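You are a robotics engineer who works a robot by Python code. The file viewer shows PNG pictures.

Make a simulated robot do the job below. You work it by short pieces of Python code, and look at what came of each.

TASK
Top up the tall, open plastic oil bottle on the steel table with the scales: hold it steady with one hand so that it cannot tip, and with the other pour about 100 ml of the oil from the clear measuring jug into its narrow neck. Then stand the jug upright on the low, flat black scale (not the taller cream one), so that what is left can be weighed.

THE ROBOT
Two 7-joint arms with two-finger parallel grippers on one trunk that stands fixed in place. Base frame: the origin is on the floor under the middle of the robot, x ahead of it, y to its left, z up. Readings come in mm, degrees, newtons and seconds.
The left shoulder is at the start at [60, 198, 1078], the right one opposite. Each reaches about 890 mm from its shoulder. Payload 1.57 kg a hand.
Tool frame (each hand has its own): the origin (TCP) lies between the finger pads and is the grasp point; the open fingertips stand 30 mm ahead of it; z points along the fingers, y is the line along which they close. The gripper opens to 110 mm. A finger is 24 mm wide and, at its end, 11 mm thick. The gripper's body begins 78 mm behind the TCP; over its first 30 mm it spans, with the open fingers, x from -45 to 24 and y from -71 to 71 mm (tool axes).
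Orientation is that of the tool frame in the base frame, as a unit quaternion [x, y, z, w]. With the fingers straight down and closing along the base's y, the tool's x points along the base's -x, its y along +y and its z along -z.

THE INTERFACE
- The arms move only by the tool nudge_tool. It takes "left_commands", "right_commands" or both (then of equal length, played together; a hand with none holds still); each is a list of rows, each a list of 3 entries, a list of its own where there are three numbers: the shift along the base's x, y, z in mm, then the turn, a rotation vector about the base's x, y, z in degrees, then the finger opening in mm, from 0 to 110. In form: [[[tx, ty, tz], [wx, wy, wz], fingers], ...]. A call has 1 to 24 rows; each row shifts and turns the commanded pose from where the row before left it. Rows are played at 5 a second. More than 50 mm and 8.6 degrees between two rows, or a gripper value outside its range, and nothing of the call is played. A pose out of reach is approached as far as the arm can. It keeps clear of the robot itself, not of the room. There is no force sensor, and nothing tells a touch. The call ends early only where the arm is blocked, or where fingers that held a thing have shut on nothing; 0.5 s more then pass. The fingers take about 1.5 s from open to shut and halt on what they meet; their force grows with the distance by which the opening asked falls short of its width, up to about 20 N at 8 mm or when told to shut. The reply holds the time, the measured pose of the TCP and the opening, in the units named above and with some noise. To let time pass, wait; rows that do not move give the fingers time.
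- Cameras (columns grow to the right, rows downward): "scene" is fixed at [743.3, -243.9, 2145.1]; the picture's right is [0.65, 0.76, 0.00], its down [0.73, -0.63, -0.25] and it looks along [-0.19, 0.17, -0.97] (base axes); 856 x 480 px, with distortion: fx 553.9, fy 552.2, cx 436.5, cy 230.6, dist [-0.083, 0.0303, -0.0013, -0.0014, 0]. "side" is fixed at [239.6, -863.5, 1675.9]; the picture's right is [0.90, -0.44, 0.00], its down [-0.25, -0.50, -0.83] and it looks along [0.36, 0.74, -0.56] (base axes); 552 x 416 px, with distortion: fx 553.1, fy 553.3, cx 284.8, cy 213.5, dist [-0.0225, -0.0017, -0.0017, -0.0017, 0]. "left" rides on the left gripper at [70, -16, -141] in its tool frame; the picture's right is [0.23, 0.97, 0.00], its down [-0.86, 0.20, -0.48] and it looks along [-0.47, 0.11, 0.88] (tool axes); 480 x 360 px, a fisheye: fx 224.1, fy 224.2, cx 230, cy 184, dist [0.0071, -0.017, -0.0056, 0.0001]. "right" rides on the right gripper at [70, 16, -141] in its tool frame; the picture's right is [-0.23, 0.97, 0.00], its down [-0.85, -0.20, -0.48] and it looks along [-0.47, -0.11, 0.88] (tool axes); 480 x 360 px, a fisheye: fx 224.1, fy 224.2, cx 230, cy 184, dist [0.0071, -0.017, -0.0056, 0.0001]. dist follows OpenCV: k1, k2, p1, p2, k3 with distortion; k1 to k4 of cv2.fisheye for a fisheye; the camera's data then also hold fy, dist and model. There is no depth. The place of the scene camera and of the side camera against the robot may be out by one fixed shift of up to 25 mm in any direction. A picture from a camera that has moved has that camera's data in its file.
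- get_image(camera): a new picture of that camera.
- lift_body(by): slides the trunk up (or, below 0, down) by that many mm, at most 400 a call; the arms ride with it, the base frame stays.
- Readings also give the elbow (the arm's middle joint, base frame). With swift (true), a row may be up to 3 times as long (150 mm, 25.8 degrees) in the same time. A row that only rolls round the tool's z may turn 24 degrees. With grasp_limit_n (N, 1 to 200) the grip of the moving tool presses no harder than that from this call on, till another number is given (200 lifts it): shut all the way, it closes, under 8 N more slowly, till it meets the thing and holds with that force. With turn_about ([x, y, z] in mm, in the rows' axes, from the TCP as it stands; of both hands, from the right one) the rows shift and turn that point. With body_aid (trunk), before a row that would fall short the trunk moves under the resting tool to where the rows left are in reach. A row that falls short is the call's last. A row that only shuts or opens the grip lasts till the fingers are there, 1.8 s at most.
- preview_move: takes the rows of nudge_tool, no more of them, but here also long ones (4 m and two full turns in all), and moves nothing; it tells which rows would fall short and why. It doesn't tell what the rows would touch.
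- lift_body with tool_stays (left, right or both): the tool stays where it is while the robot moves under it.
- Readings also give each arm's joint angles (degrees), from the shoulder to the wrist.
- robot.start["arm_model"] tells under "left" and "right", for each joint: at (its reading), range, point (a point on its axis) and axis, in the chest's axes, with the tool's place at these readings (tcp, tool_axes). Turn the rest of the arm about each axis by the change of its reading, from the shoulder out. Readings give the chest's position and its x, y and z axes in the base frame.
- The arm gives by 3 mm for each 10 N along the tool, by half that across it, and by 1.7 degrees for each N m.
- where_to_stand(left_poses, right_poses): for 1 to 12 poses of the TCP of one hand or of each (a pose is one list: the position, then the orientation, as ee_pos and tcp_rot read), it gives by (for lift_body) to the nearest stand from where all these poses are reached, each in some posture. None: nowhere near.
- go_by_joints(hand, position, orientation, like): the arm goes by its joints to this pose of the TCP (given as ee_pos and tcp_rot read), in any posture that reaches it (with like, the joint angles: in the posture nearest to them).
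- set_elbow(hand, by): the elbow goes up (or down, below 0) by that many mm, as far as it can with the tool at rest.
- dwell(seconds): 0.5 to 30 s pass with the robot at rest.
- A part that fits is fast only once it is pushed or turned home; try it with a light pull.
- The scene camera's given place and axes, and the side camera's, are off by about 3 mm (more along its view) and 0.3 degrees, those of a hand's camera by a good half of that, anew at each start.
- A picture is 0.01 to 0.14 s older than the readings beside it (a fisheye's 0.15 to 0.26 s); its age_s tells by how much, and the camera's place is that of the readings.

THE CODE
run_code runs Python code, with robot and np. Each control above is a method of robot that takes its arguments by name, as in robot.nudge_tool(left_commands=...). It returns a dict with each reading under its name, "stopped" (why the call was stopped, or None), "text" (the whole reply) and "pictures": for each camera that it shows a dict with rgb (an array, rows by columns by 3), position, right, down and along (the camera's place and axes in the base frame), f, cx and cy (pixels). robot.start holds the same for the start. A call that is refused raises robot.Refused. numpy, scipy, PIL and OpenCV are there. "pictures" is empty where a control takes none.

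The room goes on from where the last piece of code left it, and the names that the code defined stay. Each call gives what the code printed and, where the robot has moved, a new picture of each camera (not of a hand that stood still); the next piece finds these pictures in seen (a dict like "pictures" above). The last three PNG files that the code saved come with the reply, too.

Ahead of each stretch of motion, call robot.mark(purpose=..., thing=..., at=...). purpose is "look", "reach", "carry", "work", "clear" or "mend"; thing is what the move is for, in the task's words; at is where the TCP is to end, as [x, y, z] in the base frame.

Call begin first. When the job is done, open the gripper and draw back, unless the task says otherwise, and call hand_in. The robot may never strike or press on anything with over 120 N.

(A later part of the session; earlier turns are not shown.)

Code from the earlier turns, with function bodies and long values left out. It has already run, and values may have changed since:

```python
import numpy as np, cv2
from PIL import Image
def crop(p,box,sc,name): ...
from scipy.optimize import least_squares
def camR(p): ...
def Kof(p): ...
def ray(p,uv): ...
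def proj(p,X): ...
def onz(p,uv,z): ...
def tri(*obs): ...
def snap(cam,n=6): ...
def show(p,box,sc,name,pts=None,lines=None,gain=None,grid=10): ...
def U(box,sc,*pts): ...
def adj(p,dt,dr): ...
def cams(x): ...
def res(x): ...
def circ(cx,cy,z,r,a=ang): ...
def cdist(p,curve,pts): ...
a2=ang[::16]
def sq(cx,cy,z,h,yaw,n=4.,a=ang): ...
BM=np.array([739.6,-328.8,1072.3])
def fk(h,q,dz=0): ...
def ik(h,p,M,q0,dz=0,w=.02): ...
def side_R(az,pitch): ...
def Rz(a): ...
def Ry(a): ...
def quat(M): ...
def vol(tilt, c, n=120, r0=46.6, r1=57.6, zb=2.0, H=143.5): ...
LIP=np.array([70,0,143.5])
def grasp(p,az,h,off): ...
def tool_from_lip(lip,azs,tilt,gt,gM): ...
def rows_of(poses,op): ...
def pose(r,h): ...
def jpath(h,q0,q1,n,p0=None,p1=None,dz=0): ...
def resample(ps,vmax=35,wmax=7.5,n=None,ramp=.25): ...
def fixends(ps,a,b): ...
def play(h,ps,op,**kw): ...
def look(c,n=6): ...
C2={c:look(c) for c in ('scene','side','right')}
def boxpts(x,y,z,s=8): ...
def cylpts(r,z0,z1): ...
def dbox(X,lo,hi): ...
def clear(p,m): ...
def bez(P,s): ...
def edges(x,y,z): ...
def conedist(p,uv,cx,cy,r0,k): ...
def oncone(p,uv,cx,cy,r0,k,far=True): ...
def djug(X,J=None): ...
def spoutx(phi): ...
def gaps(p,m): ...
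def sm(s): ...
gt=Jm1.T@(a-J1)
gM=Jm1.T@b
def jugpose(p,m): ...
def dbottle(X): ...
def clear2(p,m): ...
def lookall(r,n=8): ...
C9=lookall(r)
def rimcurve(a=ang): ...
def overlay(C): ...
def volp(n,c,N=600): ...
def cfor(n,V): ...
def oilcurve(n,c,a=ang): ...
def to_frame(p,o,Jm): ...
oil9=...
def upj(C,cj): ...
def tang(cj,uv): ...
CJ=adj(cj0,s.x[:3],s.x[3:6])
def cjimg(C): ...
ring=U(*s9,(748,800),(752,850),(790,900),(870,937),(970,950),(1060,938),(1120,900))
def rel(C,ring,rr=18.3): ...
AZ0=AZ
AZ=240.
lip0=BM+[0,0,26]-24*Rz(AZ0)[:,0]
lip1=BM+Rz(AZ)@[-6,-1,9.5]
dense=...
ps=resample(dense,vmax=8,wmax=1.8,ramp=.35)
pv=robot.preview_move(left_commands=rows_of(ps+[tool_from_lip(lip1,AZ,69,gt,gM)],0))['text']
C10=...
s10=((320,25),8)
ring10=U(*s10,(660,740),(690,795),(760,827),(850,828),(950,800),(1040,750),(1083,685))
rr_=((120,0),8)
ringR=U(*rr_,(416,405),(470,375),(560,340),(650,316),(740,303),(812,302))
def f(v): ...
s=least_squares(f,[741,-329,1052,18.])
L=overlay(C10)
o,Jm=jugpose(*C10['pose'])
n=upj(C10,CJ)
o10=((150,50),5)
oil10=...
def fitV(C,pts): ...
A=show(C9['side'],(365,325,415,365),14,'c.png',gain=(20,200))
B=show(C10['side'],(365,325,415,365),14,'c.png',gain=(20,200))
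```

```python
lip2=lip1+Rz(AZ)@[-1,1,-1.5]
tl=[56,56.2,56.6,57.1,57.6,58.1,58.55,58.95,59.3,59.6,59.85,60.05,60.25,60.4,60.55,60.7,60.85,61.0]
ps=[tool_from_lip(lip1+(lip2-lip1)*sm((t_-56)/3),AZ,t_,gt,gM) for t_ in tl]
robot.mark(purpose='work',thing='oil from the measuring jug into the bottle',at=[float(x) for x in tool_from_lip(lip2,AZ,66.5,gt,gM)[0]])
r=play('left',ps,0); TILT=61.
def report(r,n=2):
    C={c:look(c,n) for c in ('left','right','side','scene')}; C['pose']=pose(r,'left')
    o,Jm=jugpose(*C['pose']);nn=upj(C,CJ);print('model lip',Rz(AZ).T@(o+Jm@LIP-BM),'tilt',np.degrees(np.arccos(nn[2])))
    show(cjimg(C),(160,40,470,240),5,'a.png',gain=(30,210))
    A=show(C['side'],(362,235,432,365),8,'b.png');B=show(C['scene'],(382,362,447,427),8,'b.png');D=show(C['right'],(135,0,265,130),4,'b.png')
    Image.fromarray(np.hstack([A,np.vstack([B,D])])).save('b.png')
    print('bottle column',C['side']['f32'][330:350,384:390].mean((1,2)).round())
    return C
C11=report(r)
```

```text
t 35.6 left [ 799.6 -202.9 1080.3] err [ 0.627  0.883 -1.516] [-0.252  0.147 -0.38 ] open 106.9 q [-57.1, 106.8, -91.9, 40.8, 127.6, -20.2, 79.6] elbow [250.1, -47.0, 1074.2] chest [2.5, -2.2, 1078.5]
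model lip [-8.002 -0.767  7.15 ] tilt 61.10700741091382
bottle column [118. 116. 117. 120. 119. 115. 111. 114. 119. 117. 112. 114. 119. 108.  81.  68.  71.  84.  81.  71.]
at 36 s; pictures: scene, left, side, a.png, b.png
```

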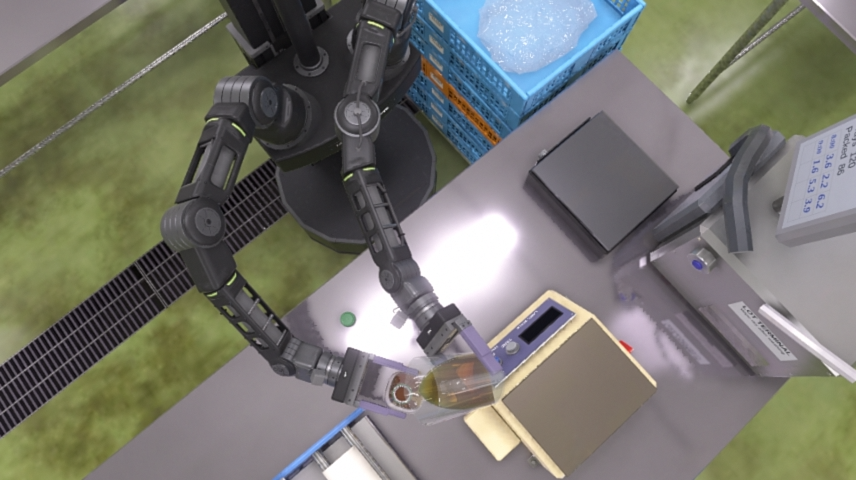

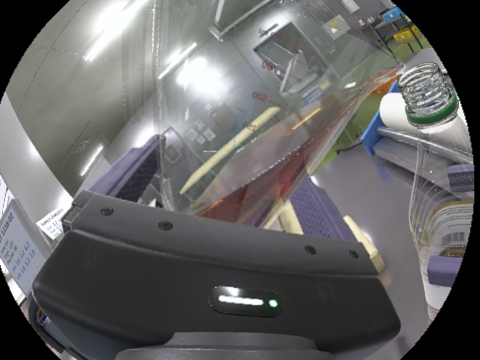

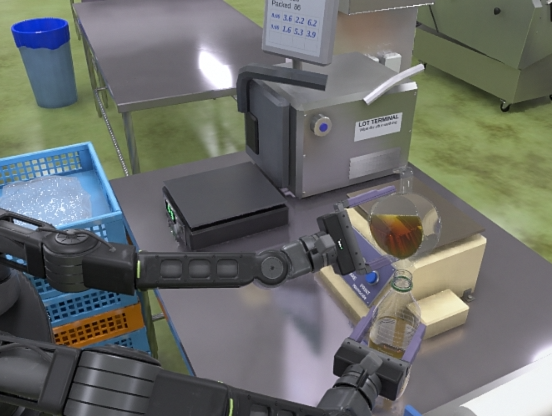

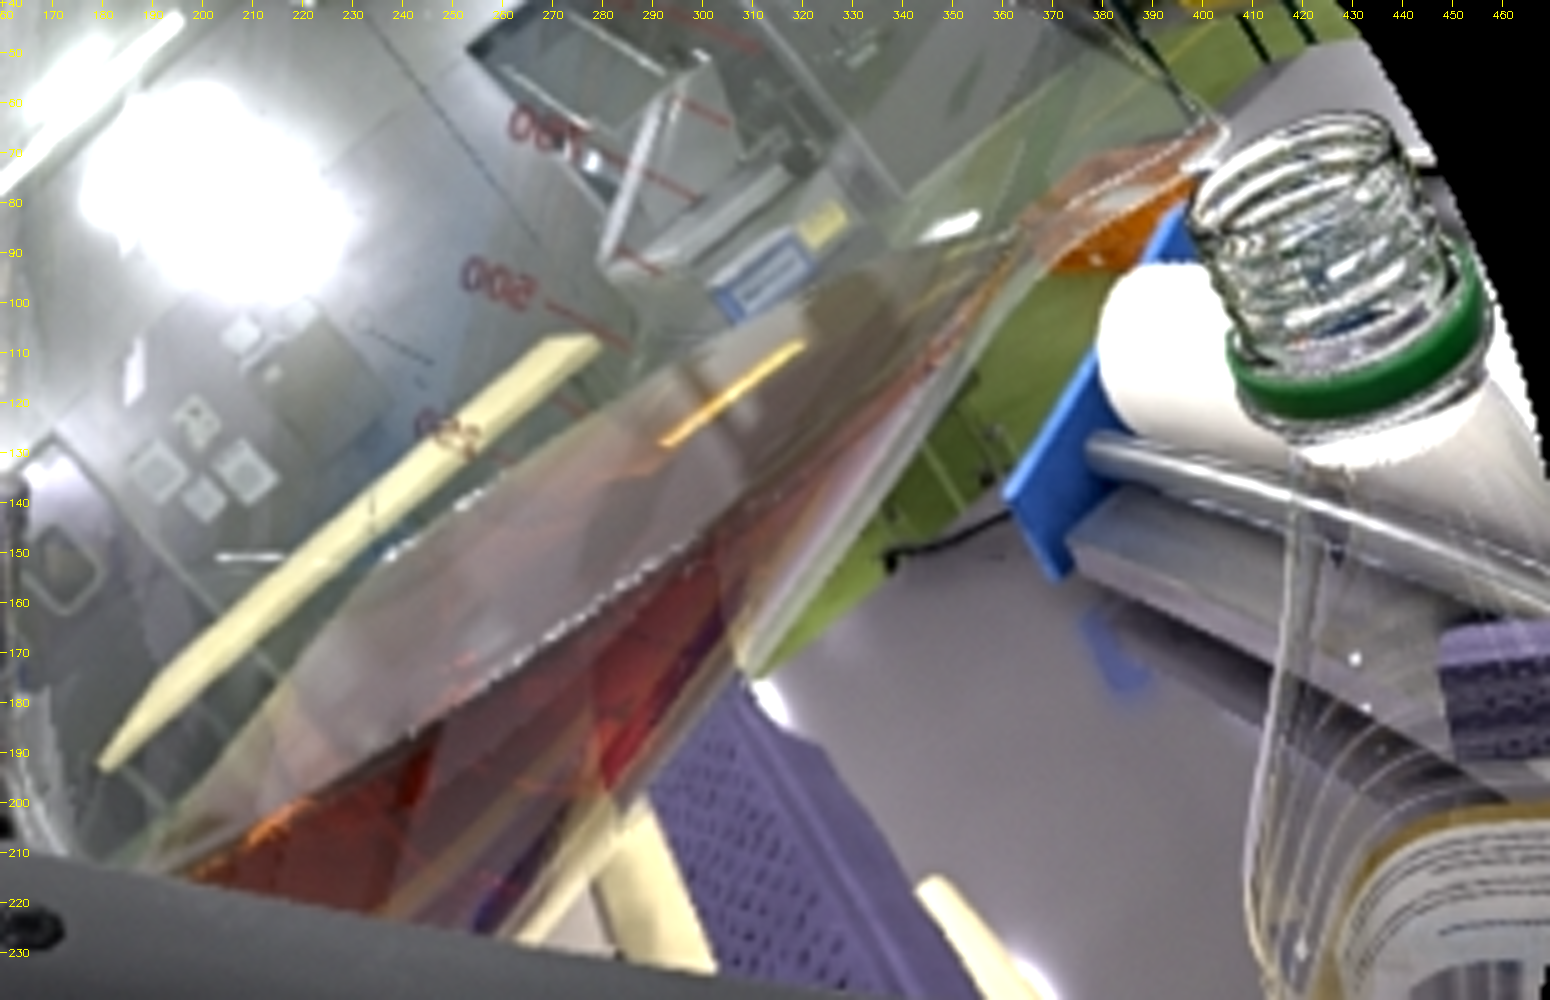

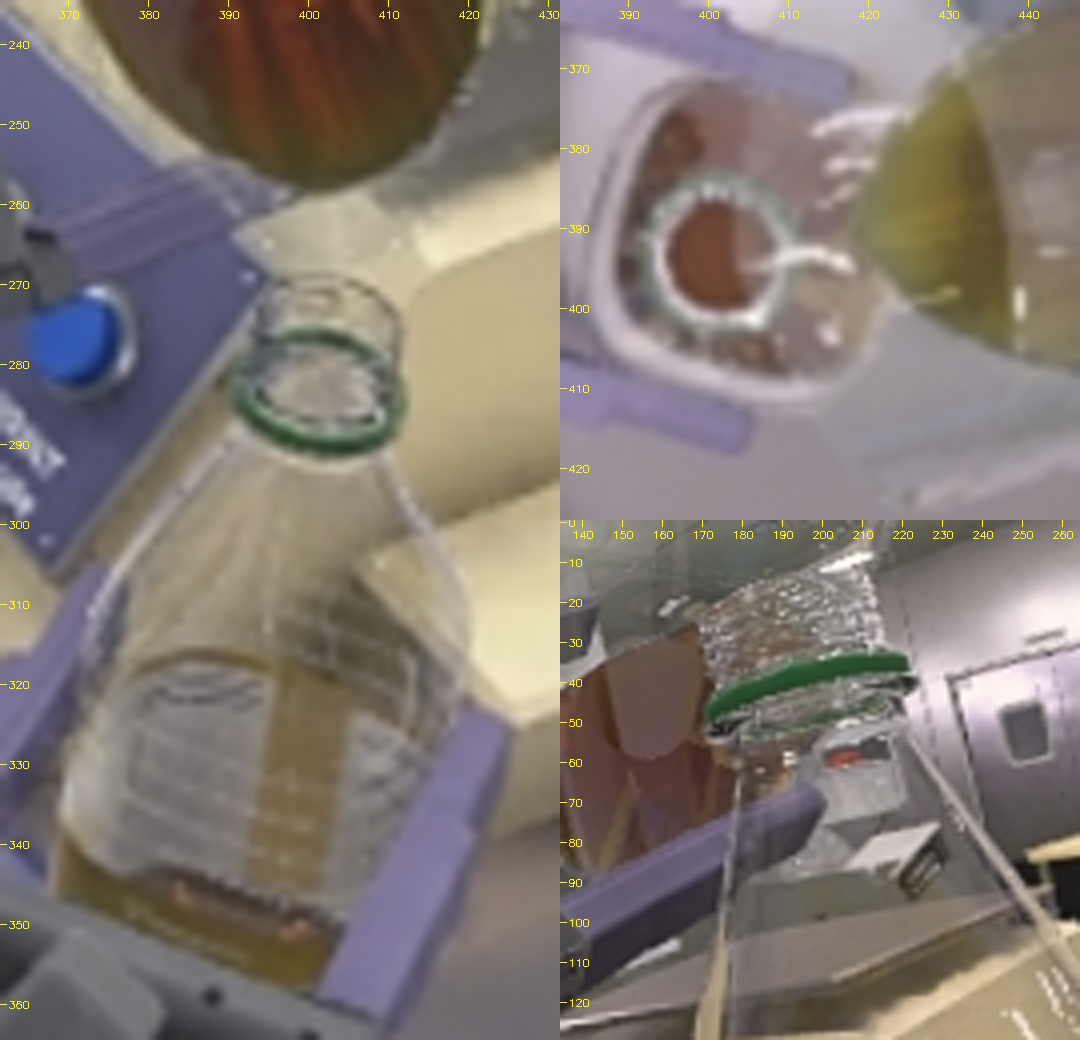

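```python
o11=((160,40),5)
oil11=U(*o11,(390,555),(468,500),(590,416),(680,362),(740,326),(830,281),(690,541),(620,583),(550,633),(495,674),(410,735),(320,795),(300,668),(245,730),(200,785))
Vb=fitV(C11,oil11)
def tilt_to(t1,rate,lipA,lipB,hold=0):
    global TILT
    n=max(2,int(round(abs(t1-TILT)/rate*5)))
    ps=[tool_from_lip(lipA+(lipB-lipA)*sm(i/min(n,6)),AZ,TILT+(t1-TILT)*i/n,gt,gM) for i in range(n+1)]
    r=play('left',ps+[ps[-1]]*hold,0); TILT=t1; return r
lip3=lip2+Rz(AZ)@[1.5,0,.3]
r=tilt_to(62.5,.6,lip2,lip3)
C12=report(r,1)
```

```text
tilt 61.10700741091382 c [9.922] V 240.1723350691555 [-0.2  0.3  0.6  1.3  1.4  2.4  0.5  2.1  2.   1.5  0.7  0.   1.4  0.5  0.2] lip c 8.661168870840324 sill c 9.213807928297356
t 38.6 left [ 798.1 -204.3 1085.1] err [-0.08   0.855 -0.443] [-0.272  0.274 -0.219] open 106.9 q [-57.2, 106.6, -92.0, 40.8, 127.0, -20.2, 78.9] elbow [251.1, -45.4, 1079.3] chest [2.5, -2.2, 1078.5]
model lip [-6.13  -1.005  8.689] tilt 62.45369877117186
bottle column [119. 116. 117. 119. 119. 115. 111. 115. 119. 117. 113. 114. 119. 109.  82.  68.  71.  84.  81.  72.]
at 39 s; pictures: scene, left, side, a.png, b.png
```

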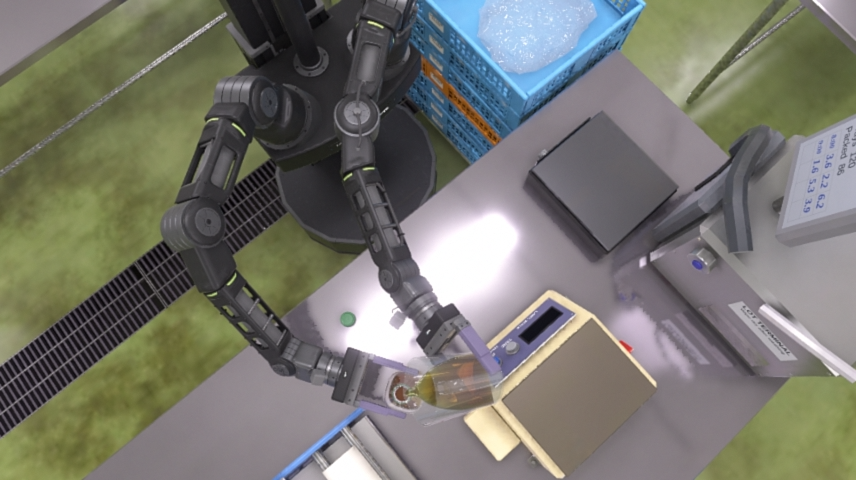

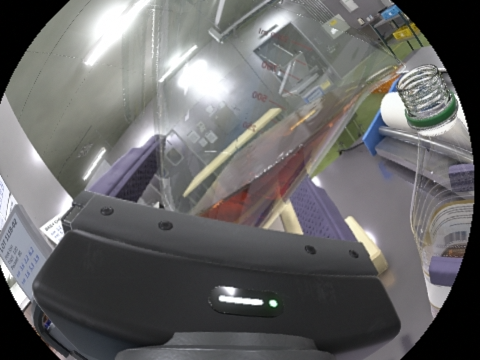

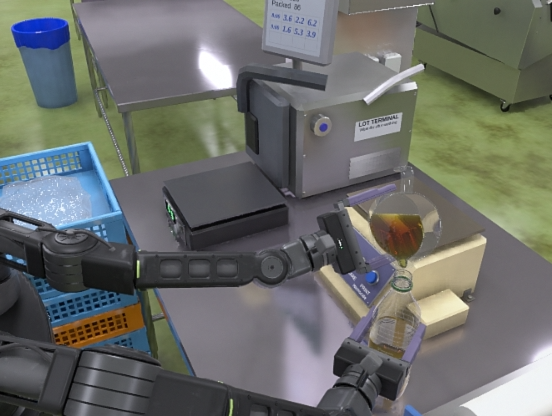

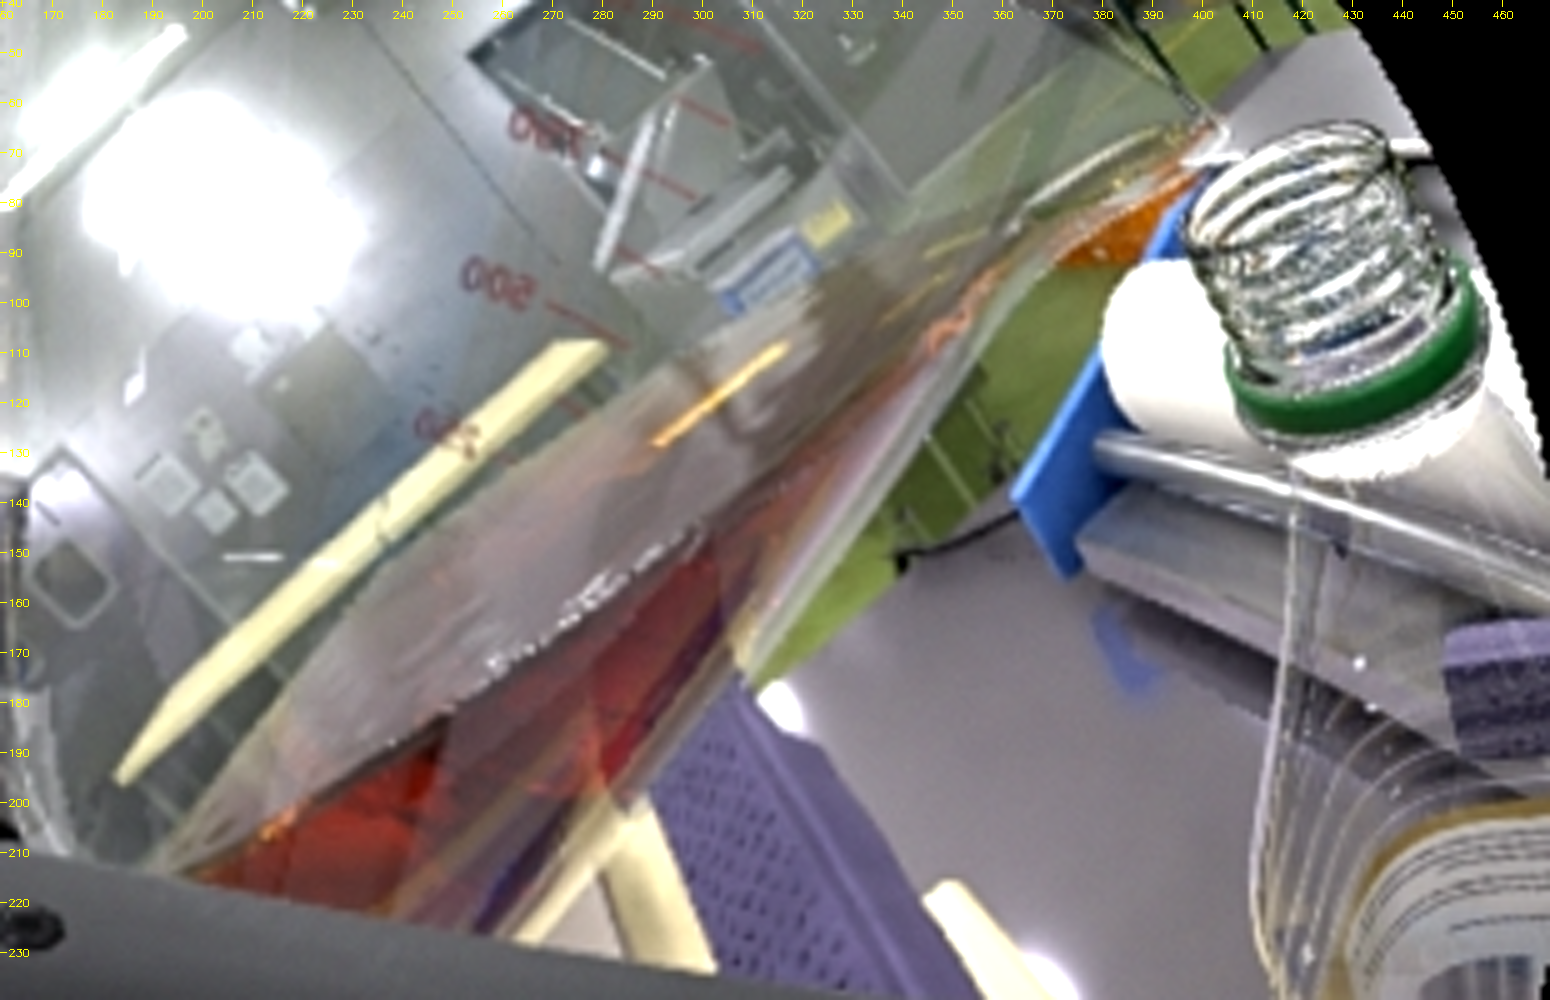

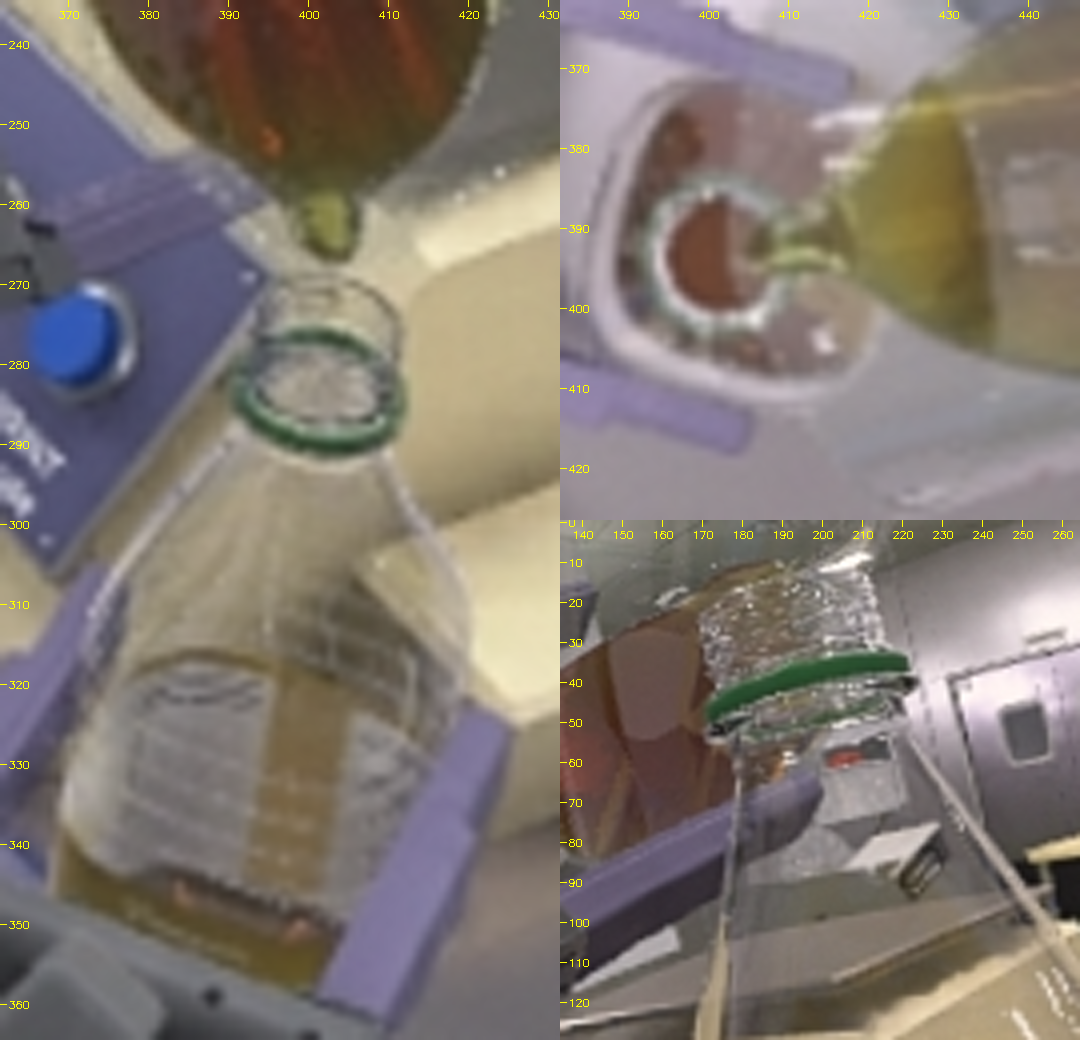

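```python
lip4=lip3+Rz(AZ)@[1.0,0,-.5]
r=tilt_to(64.,.6,lip3,lip4)
C13=report(r,1)
```

```text
t 41.6 left [ 797.3 -204.7 1088.2] err [-0.293  1.472 -0.268] [-0.072  0.102 -0.195] open 106.9 q [-56.9, 106.9, -92.7, 40.3, 126.0, -20.6, 78.7] elbow [252.6, -46.4, 1073.9] chest [2.5, -2.2, 1078.5]
model lip [-5.575 -1.442  7.782] tilt 64.31419821346374
bottle column [119. 116. 117. 119. 118. 114. 113. 114. 118. 116. 112. 114. 117. 106.  78.  81.  78.  85.  82.  73.]
at 43 s; pictures: scene, side, a.png, b.png
```

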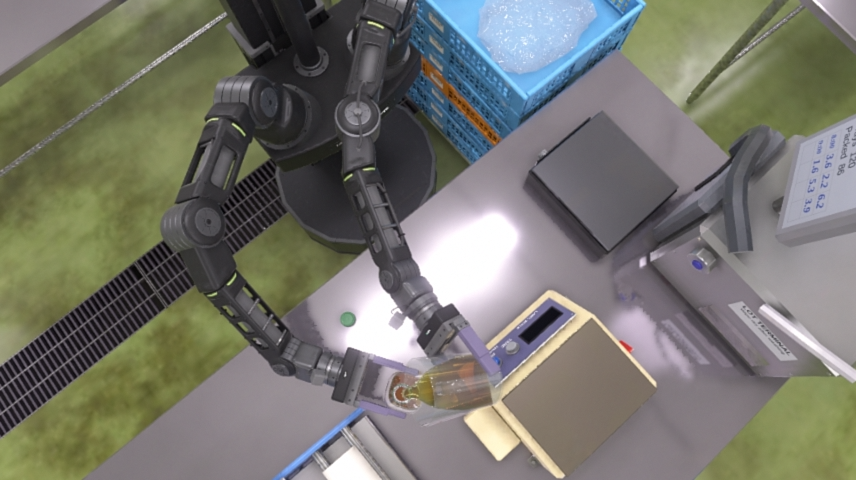

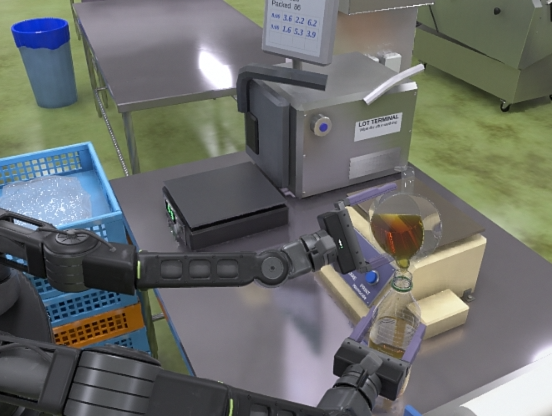

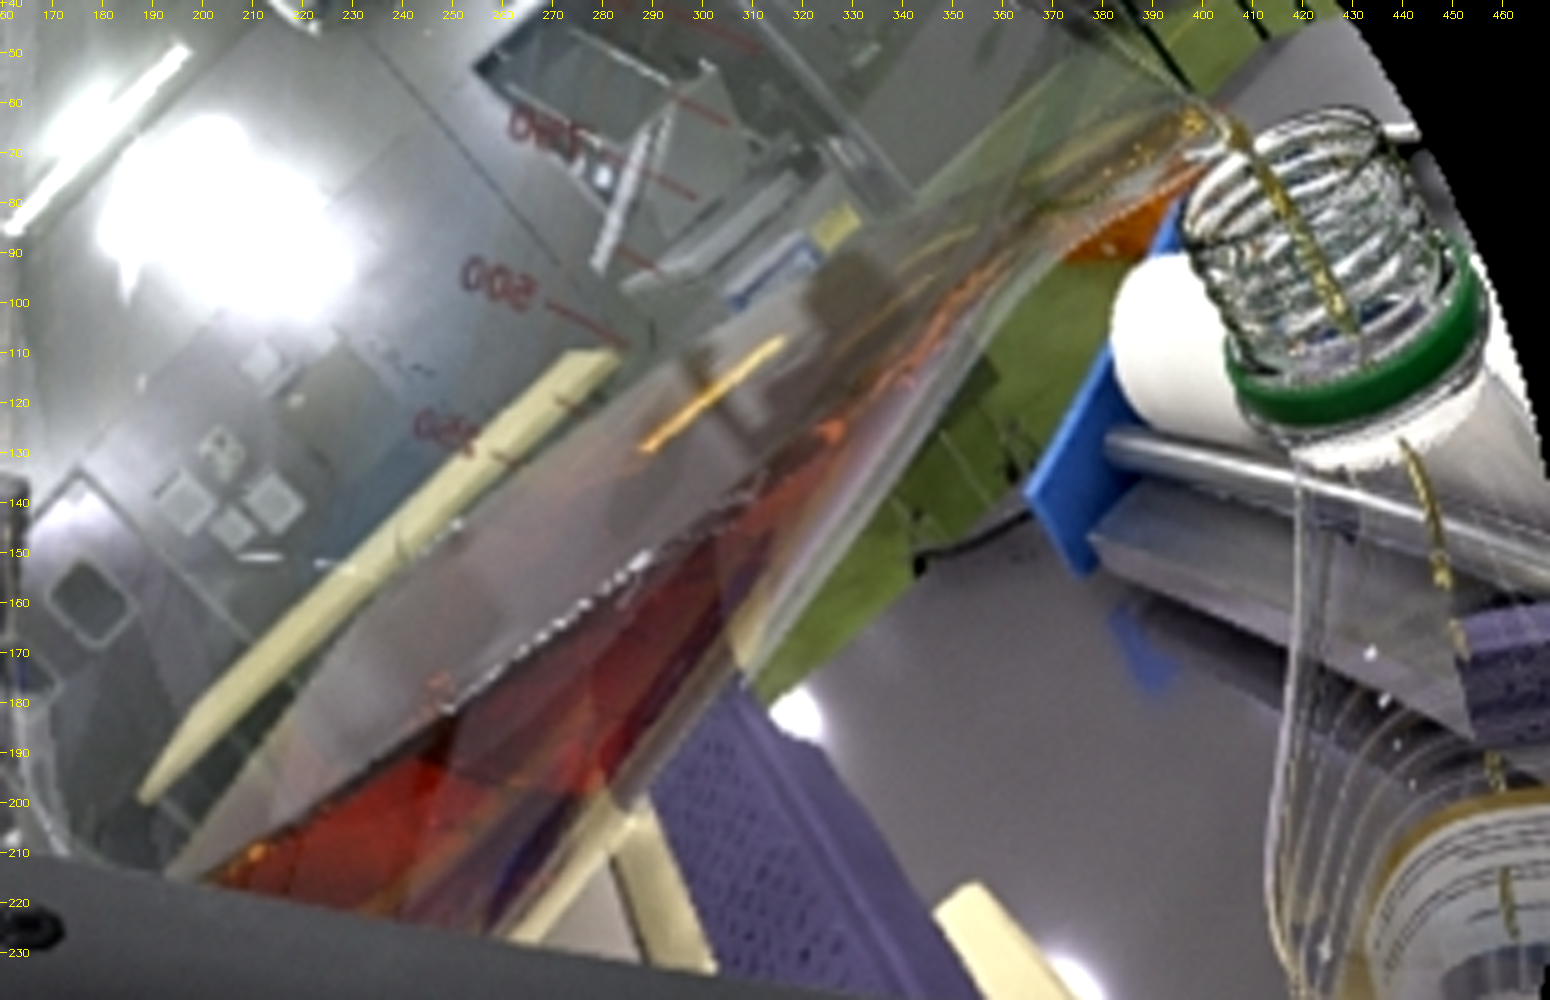

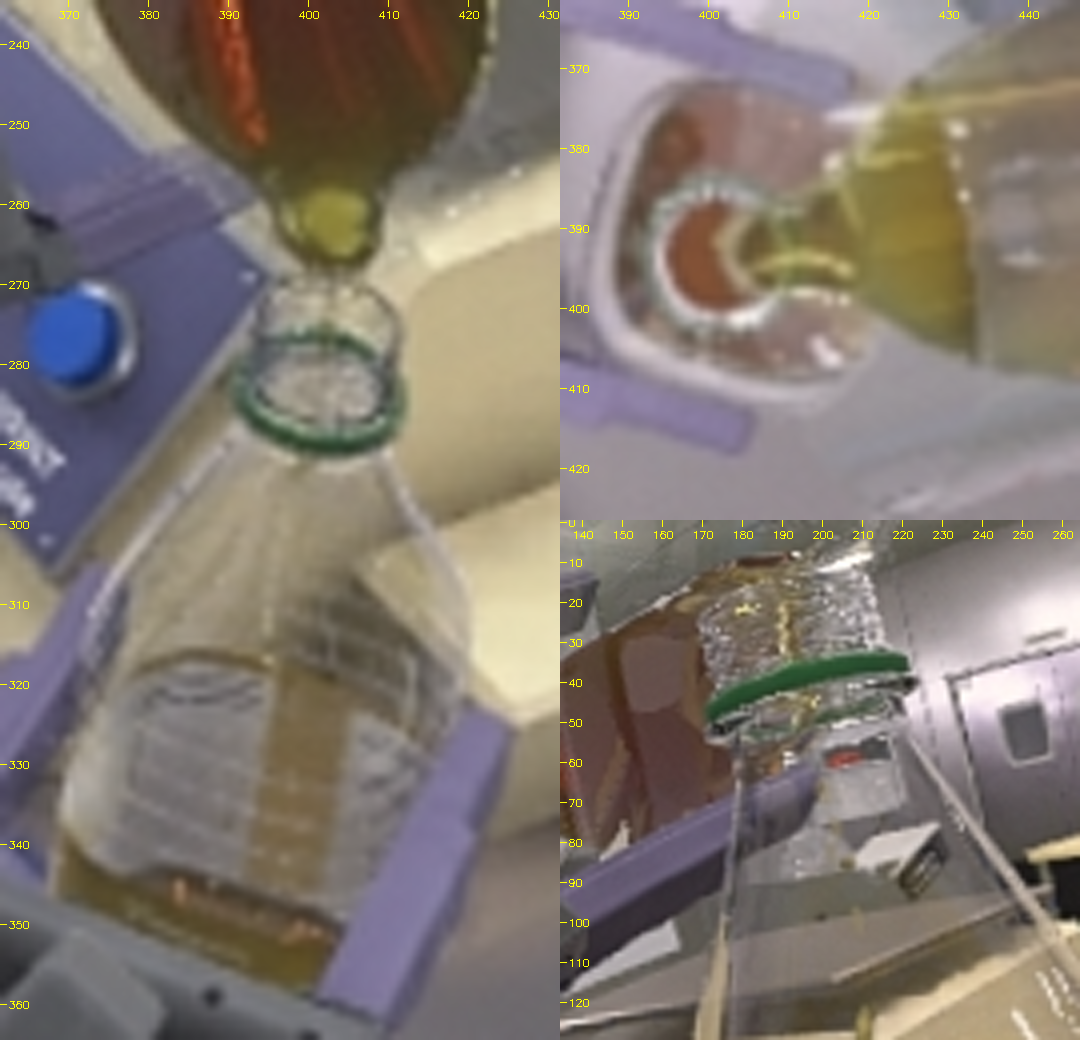

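```python
lip5=lip4+Rz(AZ)@[-.7,.5,0]
r=tilt_to(67.5,.73,lip4,lip5)
C14=report(r,1)
```

```text
t 51.6 left [ 796.7 -204.4 1095.3] err [-1.299  2.07  -1.131] [0.109 0.27  0.034] open 106.9 q [-57.0, 107.4, -94.4, 41.0, 123.9, -20.5, 78.8] elbow [252.4, -46.4, 1071.6] chest [2.4, -2.2, 1078.5]
model lip [-6.338 -1.666  6.705] tilt 67.95207415659502
bottle column [119. 116. 117. 119. 119. 115. 114. 114. 120. 119. 113.  77.  77.  91.  87.  77.  79.  85.  79.  71.]
at 53 s; pictures: scene, left, side, a.png, b.png
```

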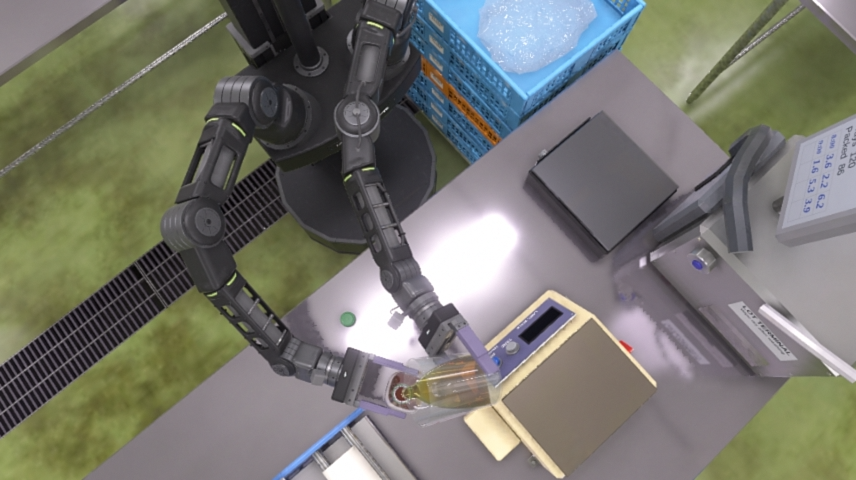

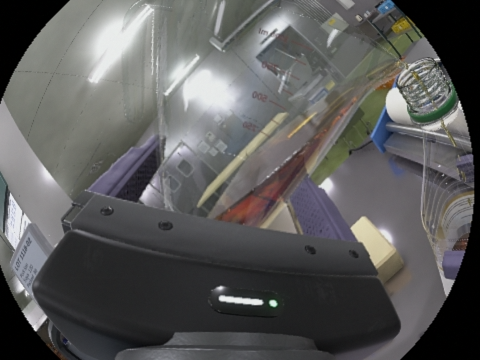

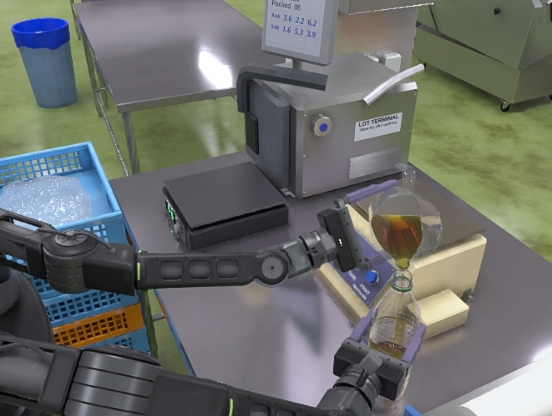

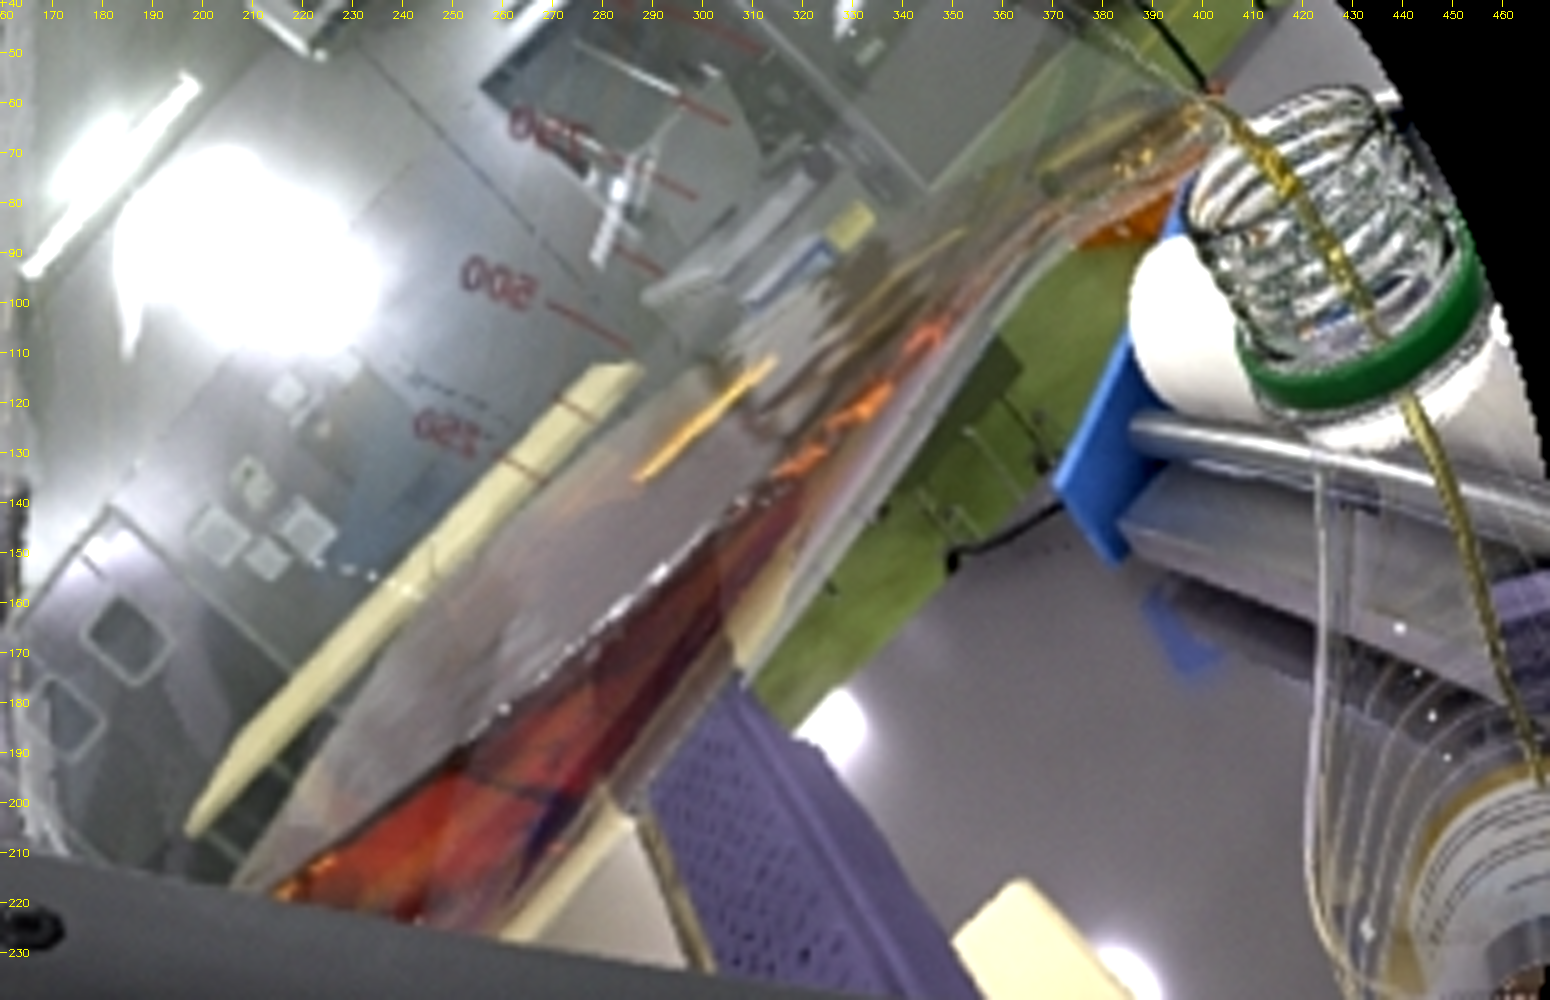

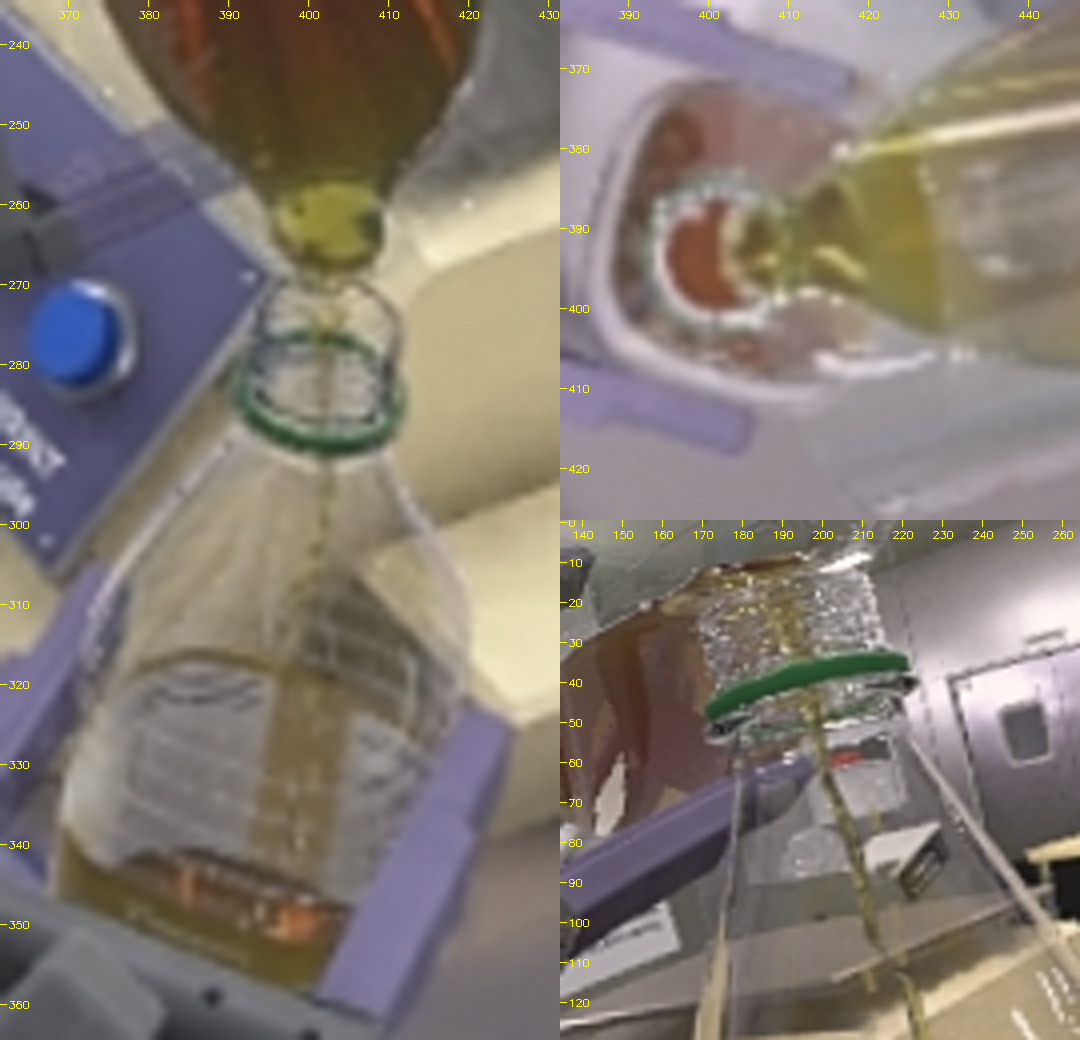

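```python
lip6=lip5+Rz(AZ)@[.3,.7,.7]
r=tilt_to(69.,.7,lip5,lip6)
C15=report(r,1)
oil14=U(*o11,(660,572),(615,612),(505,709),(742,502),(575,645),(420,778),(330,845),(680,378),(620,420),(510,515),(385,650),(325,735),(260,840))
fitV(C14,oil14)
oil13=U(*o11,(640,560),(585,603),(545,635),(448,709),(720,503),(350,775),(457,525),(560,440),(660,370),(320,660),(260,735),(205,810))
fitV(C13,oil13)
def blevel(C):
    g=C['side']['f32'].mean(2);pts=[]
    for x in range(381,391):
        col=g[330:350,x];i=np.argmax(col<96);pts.append((x,330+i-1+(col[i-1]-96)/(col[i-1]-col[i])))
    pts=np.array(pts)
    return least_squares(lambda v:cdist(C['side'],sq(BM[0],BM[1],v[0],39.5,33,3),pts),[865.],loss='soft_l1',f_scale=.3).x[0]
z0=np.mean([blevel(C) for C in (C9,C10,C11)])
print(z0,[round((blevel(C)-z0)*5.51) for C in (C12,C13,C14,C15)])
```

```text
t 59.1 left [ 799.9 -206.2 1099.1] err [ 1.681  1.288 -1.427] [-0.112  0.148 -0.06 ] open 106.8 q [-56.3, 107.2, -94.5, 39.8, 123.3, -21.2, 78.2] elbow [252.9, -42.9, 1073.3] chest [2.5, -2.2, 1078.5]
model lip [-6.786  1.851  7.447] tilt 69.23200099398109
bottle column [119. 116. 119. 120. 121. 116. 113. 116. 121. 101.  61.  60.  74.  82.  76.  72.  80.  83.  77.  74.]
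tilt 67.95207415659502 c [-1.427] V 194.5340596572647 [ 0.  -0.  -0.5 -0.6  0.2 -0.5  0.1  0.7 -0.7 -0.9 -0.6 -0.8  0.4] lip c -10.353715228338528 sill c -6.5719304085522445
tilt 64.31419821346374 c [6.68] V 241.21557136210552 [ 0.2  0.3  0.2  0.  -1.   0.8  0.8  0.5  1.6 -0.5 -1.  -0.7] lip c -0.2533789595706408 sill c 1.816857438334118
862.4130133453754 [0, 1, 39, 64]
at 61 s; pictures: scene, left, side, a.png, b.png
```

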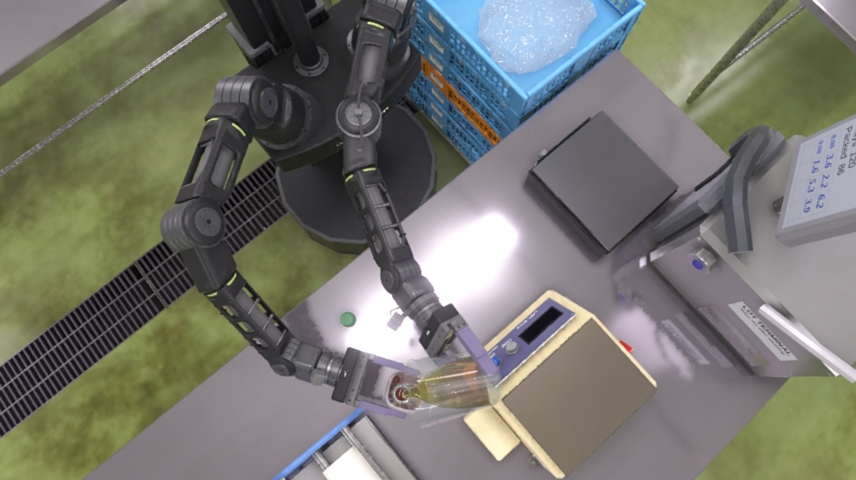

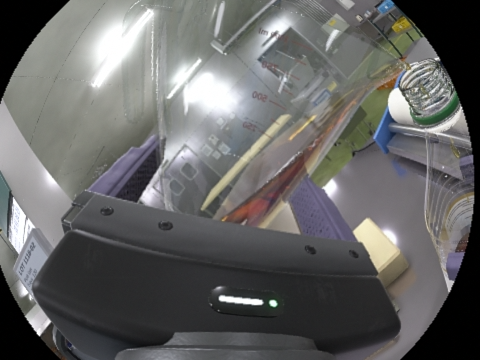

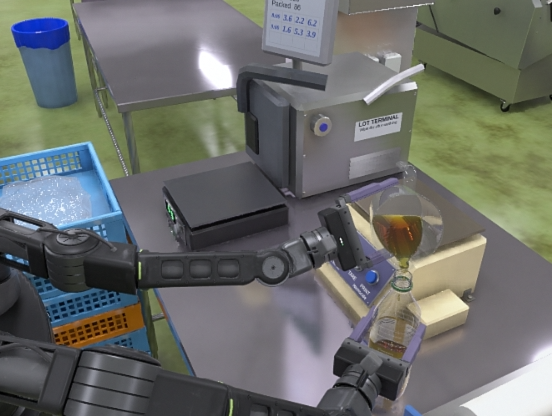

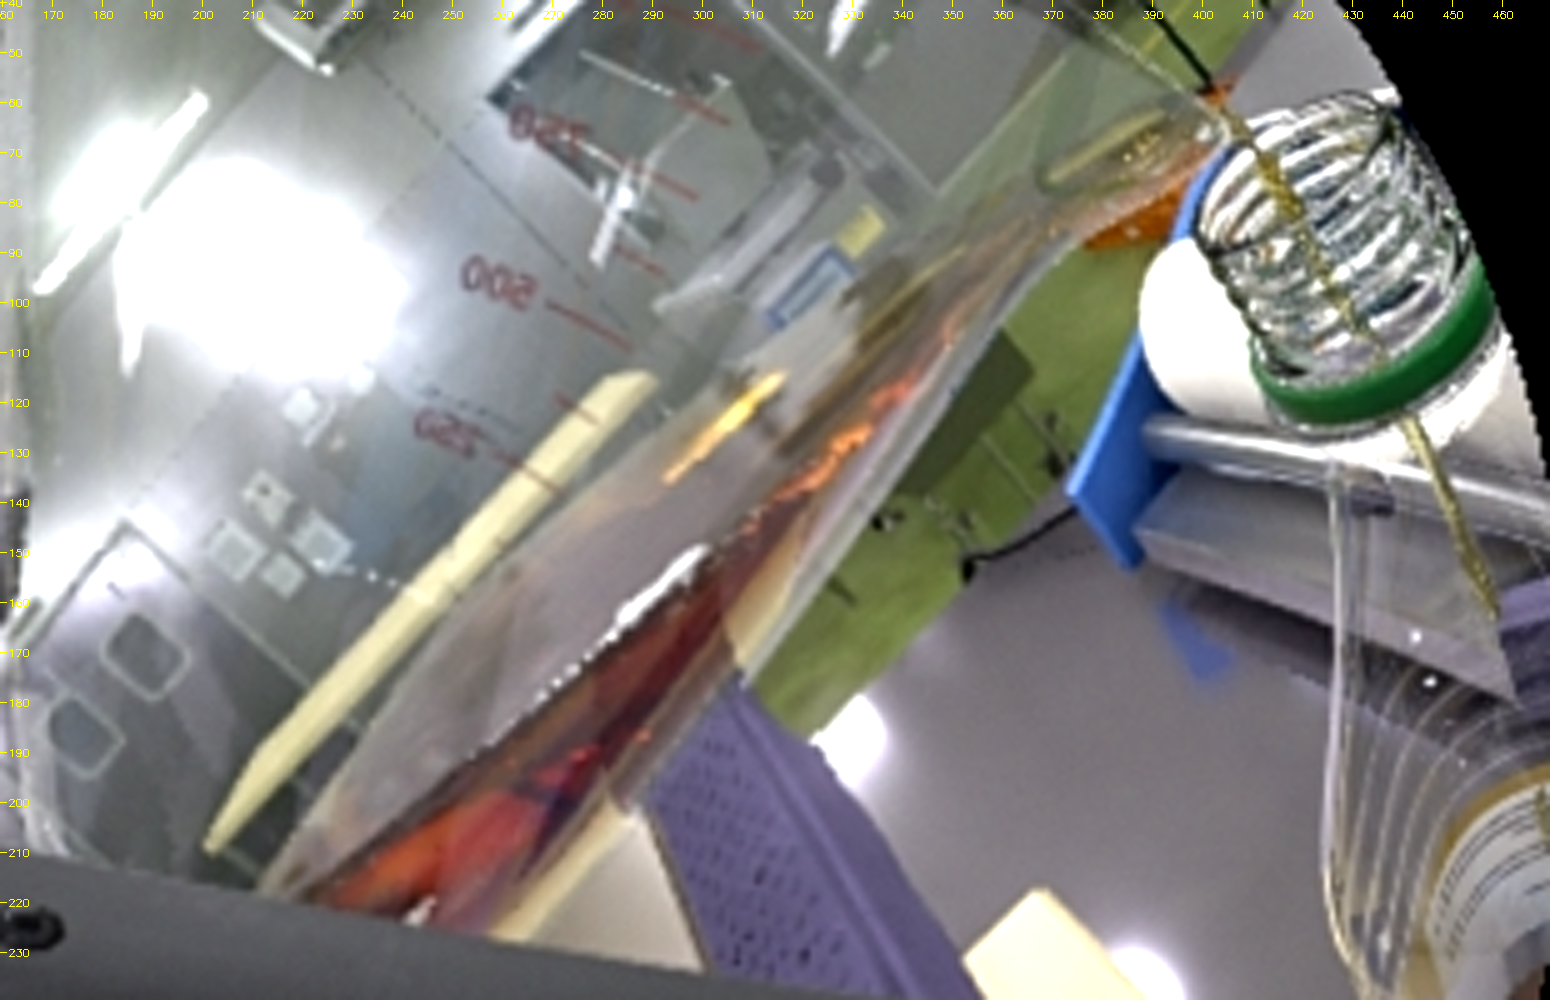

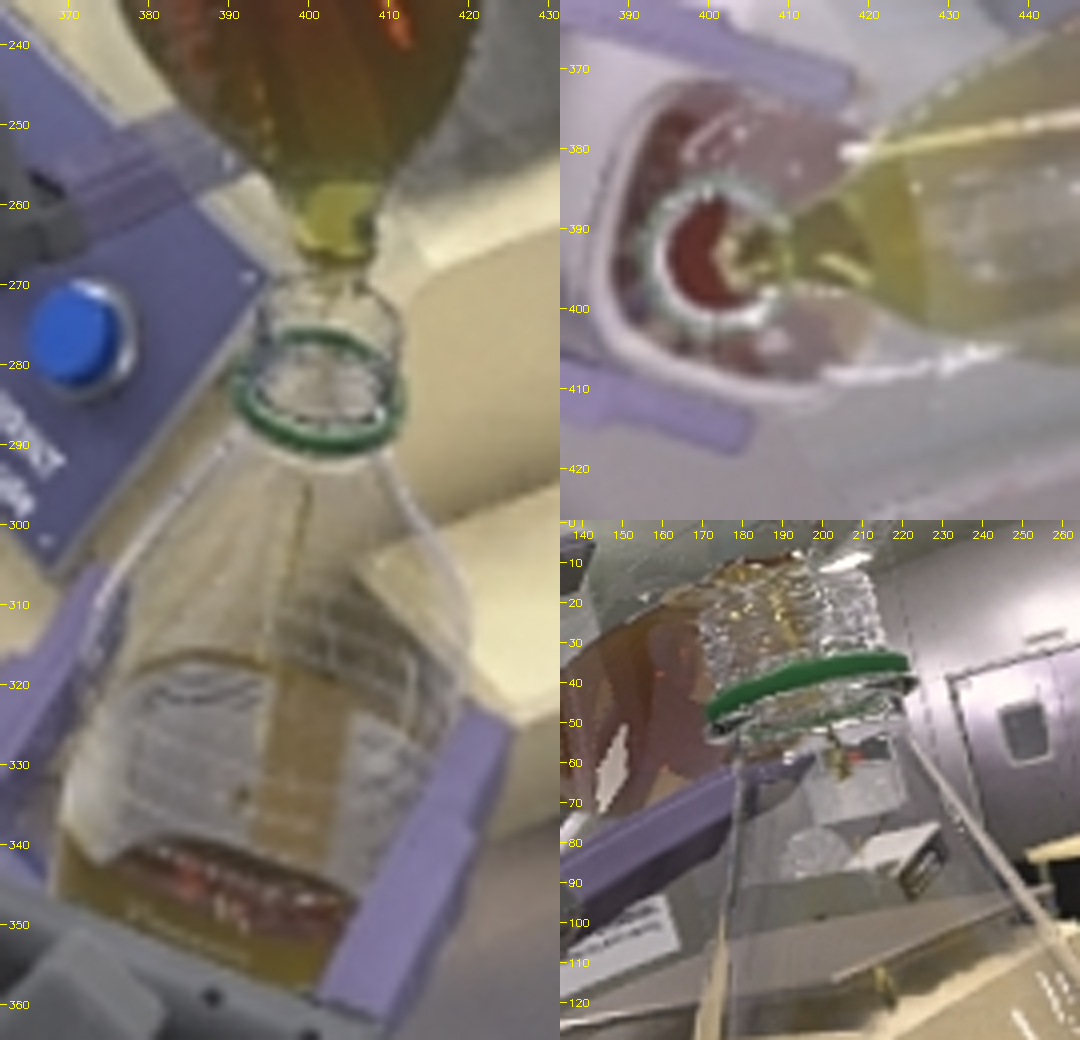

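```python
lip7=lip6+Rz(AZ)@[1.2,-.7,0]
r=tilt_to(70.3,.7,lip6,lip7)
C16=report(r,1)
oil15=U(*o11,(695,555),(625,620),(575,668),(542,695),(485,740),(420,790),(340,855),(755,515),(690,403),(600,470),(515,545),(455,600),(370,695),(300,810))
fitV(C15,oil15)
print([round((blevel(C)-z0)*5.8) for C in (C12,C13,C14,C15,C16)])
n=upj(C16,CJ)
show(cjimg(C16),(195,95,335,230),8,'c.png',gain=(30,210),lines=[oilcurve(n,cfor(n,V),a2) for V in (140,)])
```

```text
t 66.1 left [ 797.3 -207.3 1103.3] err [ 0.528  1.294 -0.159] [0.148 0.266 0.093] open 106.8 q [-56.8, 107.5, -95.2, 40.8, 122.3, -20.8, 78.4] elbow [249.7, -47.1, 1072.4] chest [2.5, -2.2, 1078.5]
model lip [-5.101  0.399  8.292] tilt 70.78134407794938
bottle column [117. 115. 116. 119. 120. 116. 114. 114.  96.  72.  56.  58.  71.  78.  67.  60.  65.  87.  79.  71.]
tilt 69.23200099398109 c [-5.129] V 169.9358701355522 [ 0.3  0.2 -0.4 -0.1  0.5  1.2  1.1 -2.1  2.6  0.8  0.4  0.3 -2.4 -1.2] lip c -13.915402846598214 sill c -9.53159197030287
[-1, 1, 41, 67, 84]
at 68 s; pictures: scene, side, a.png, b.png, c.png
```

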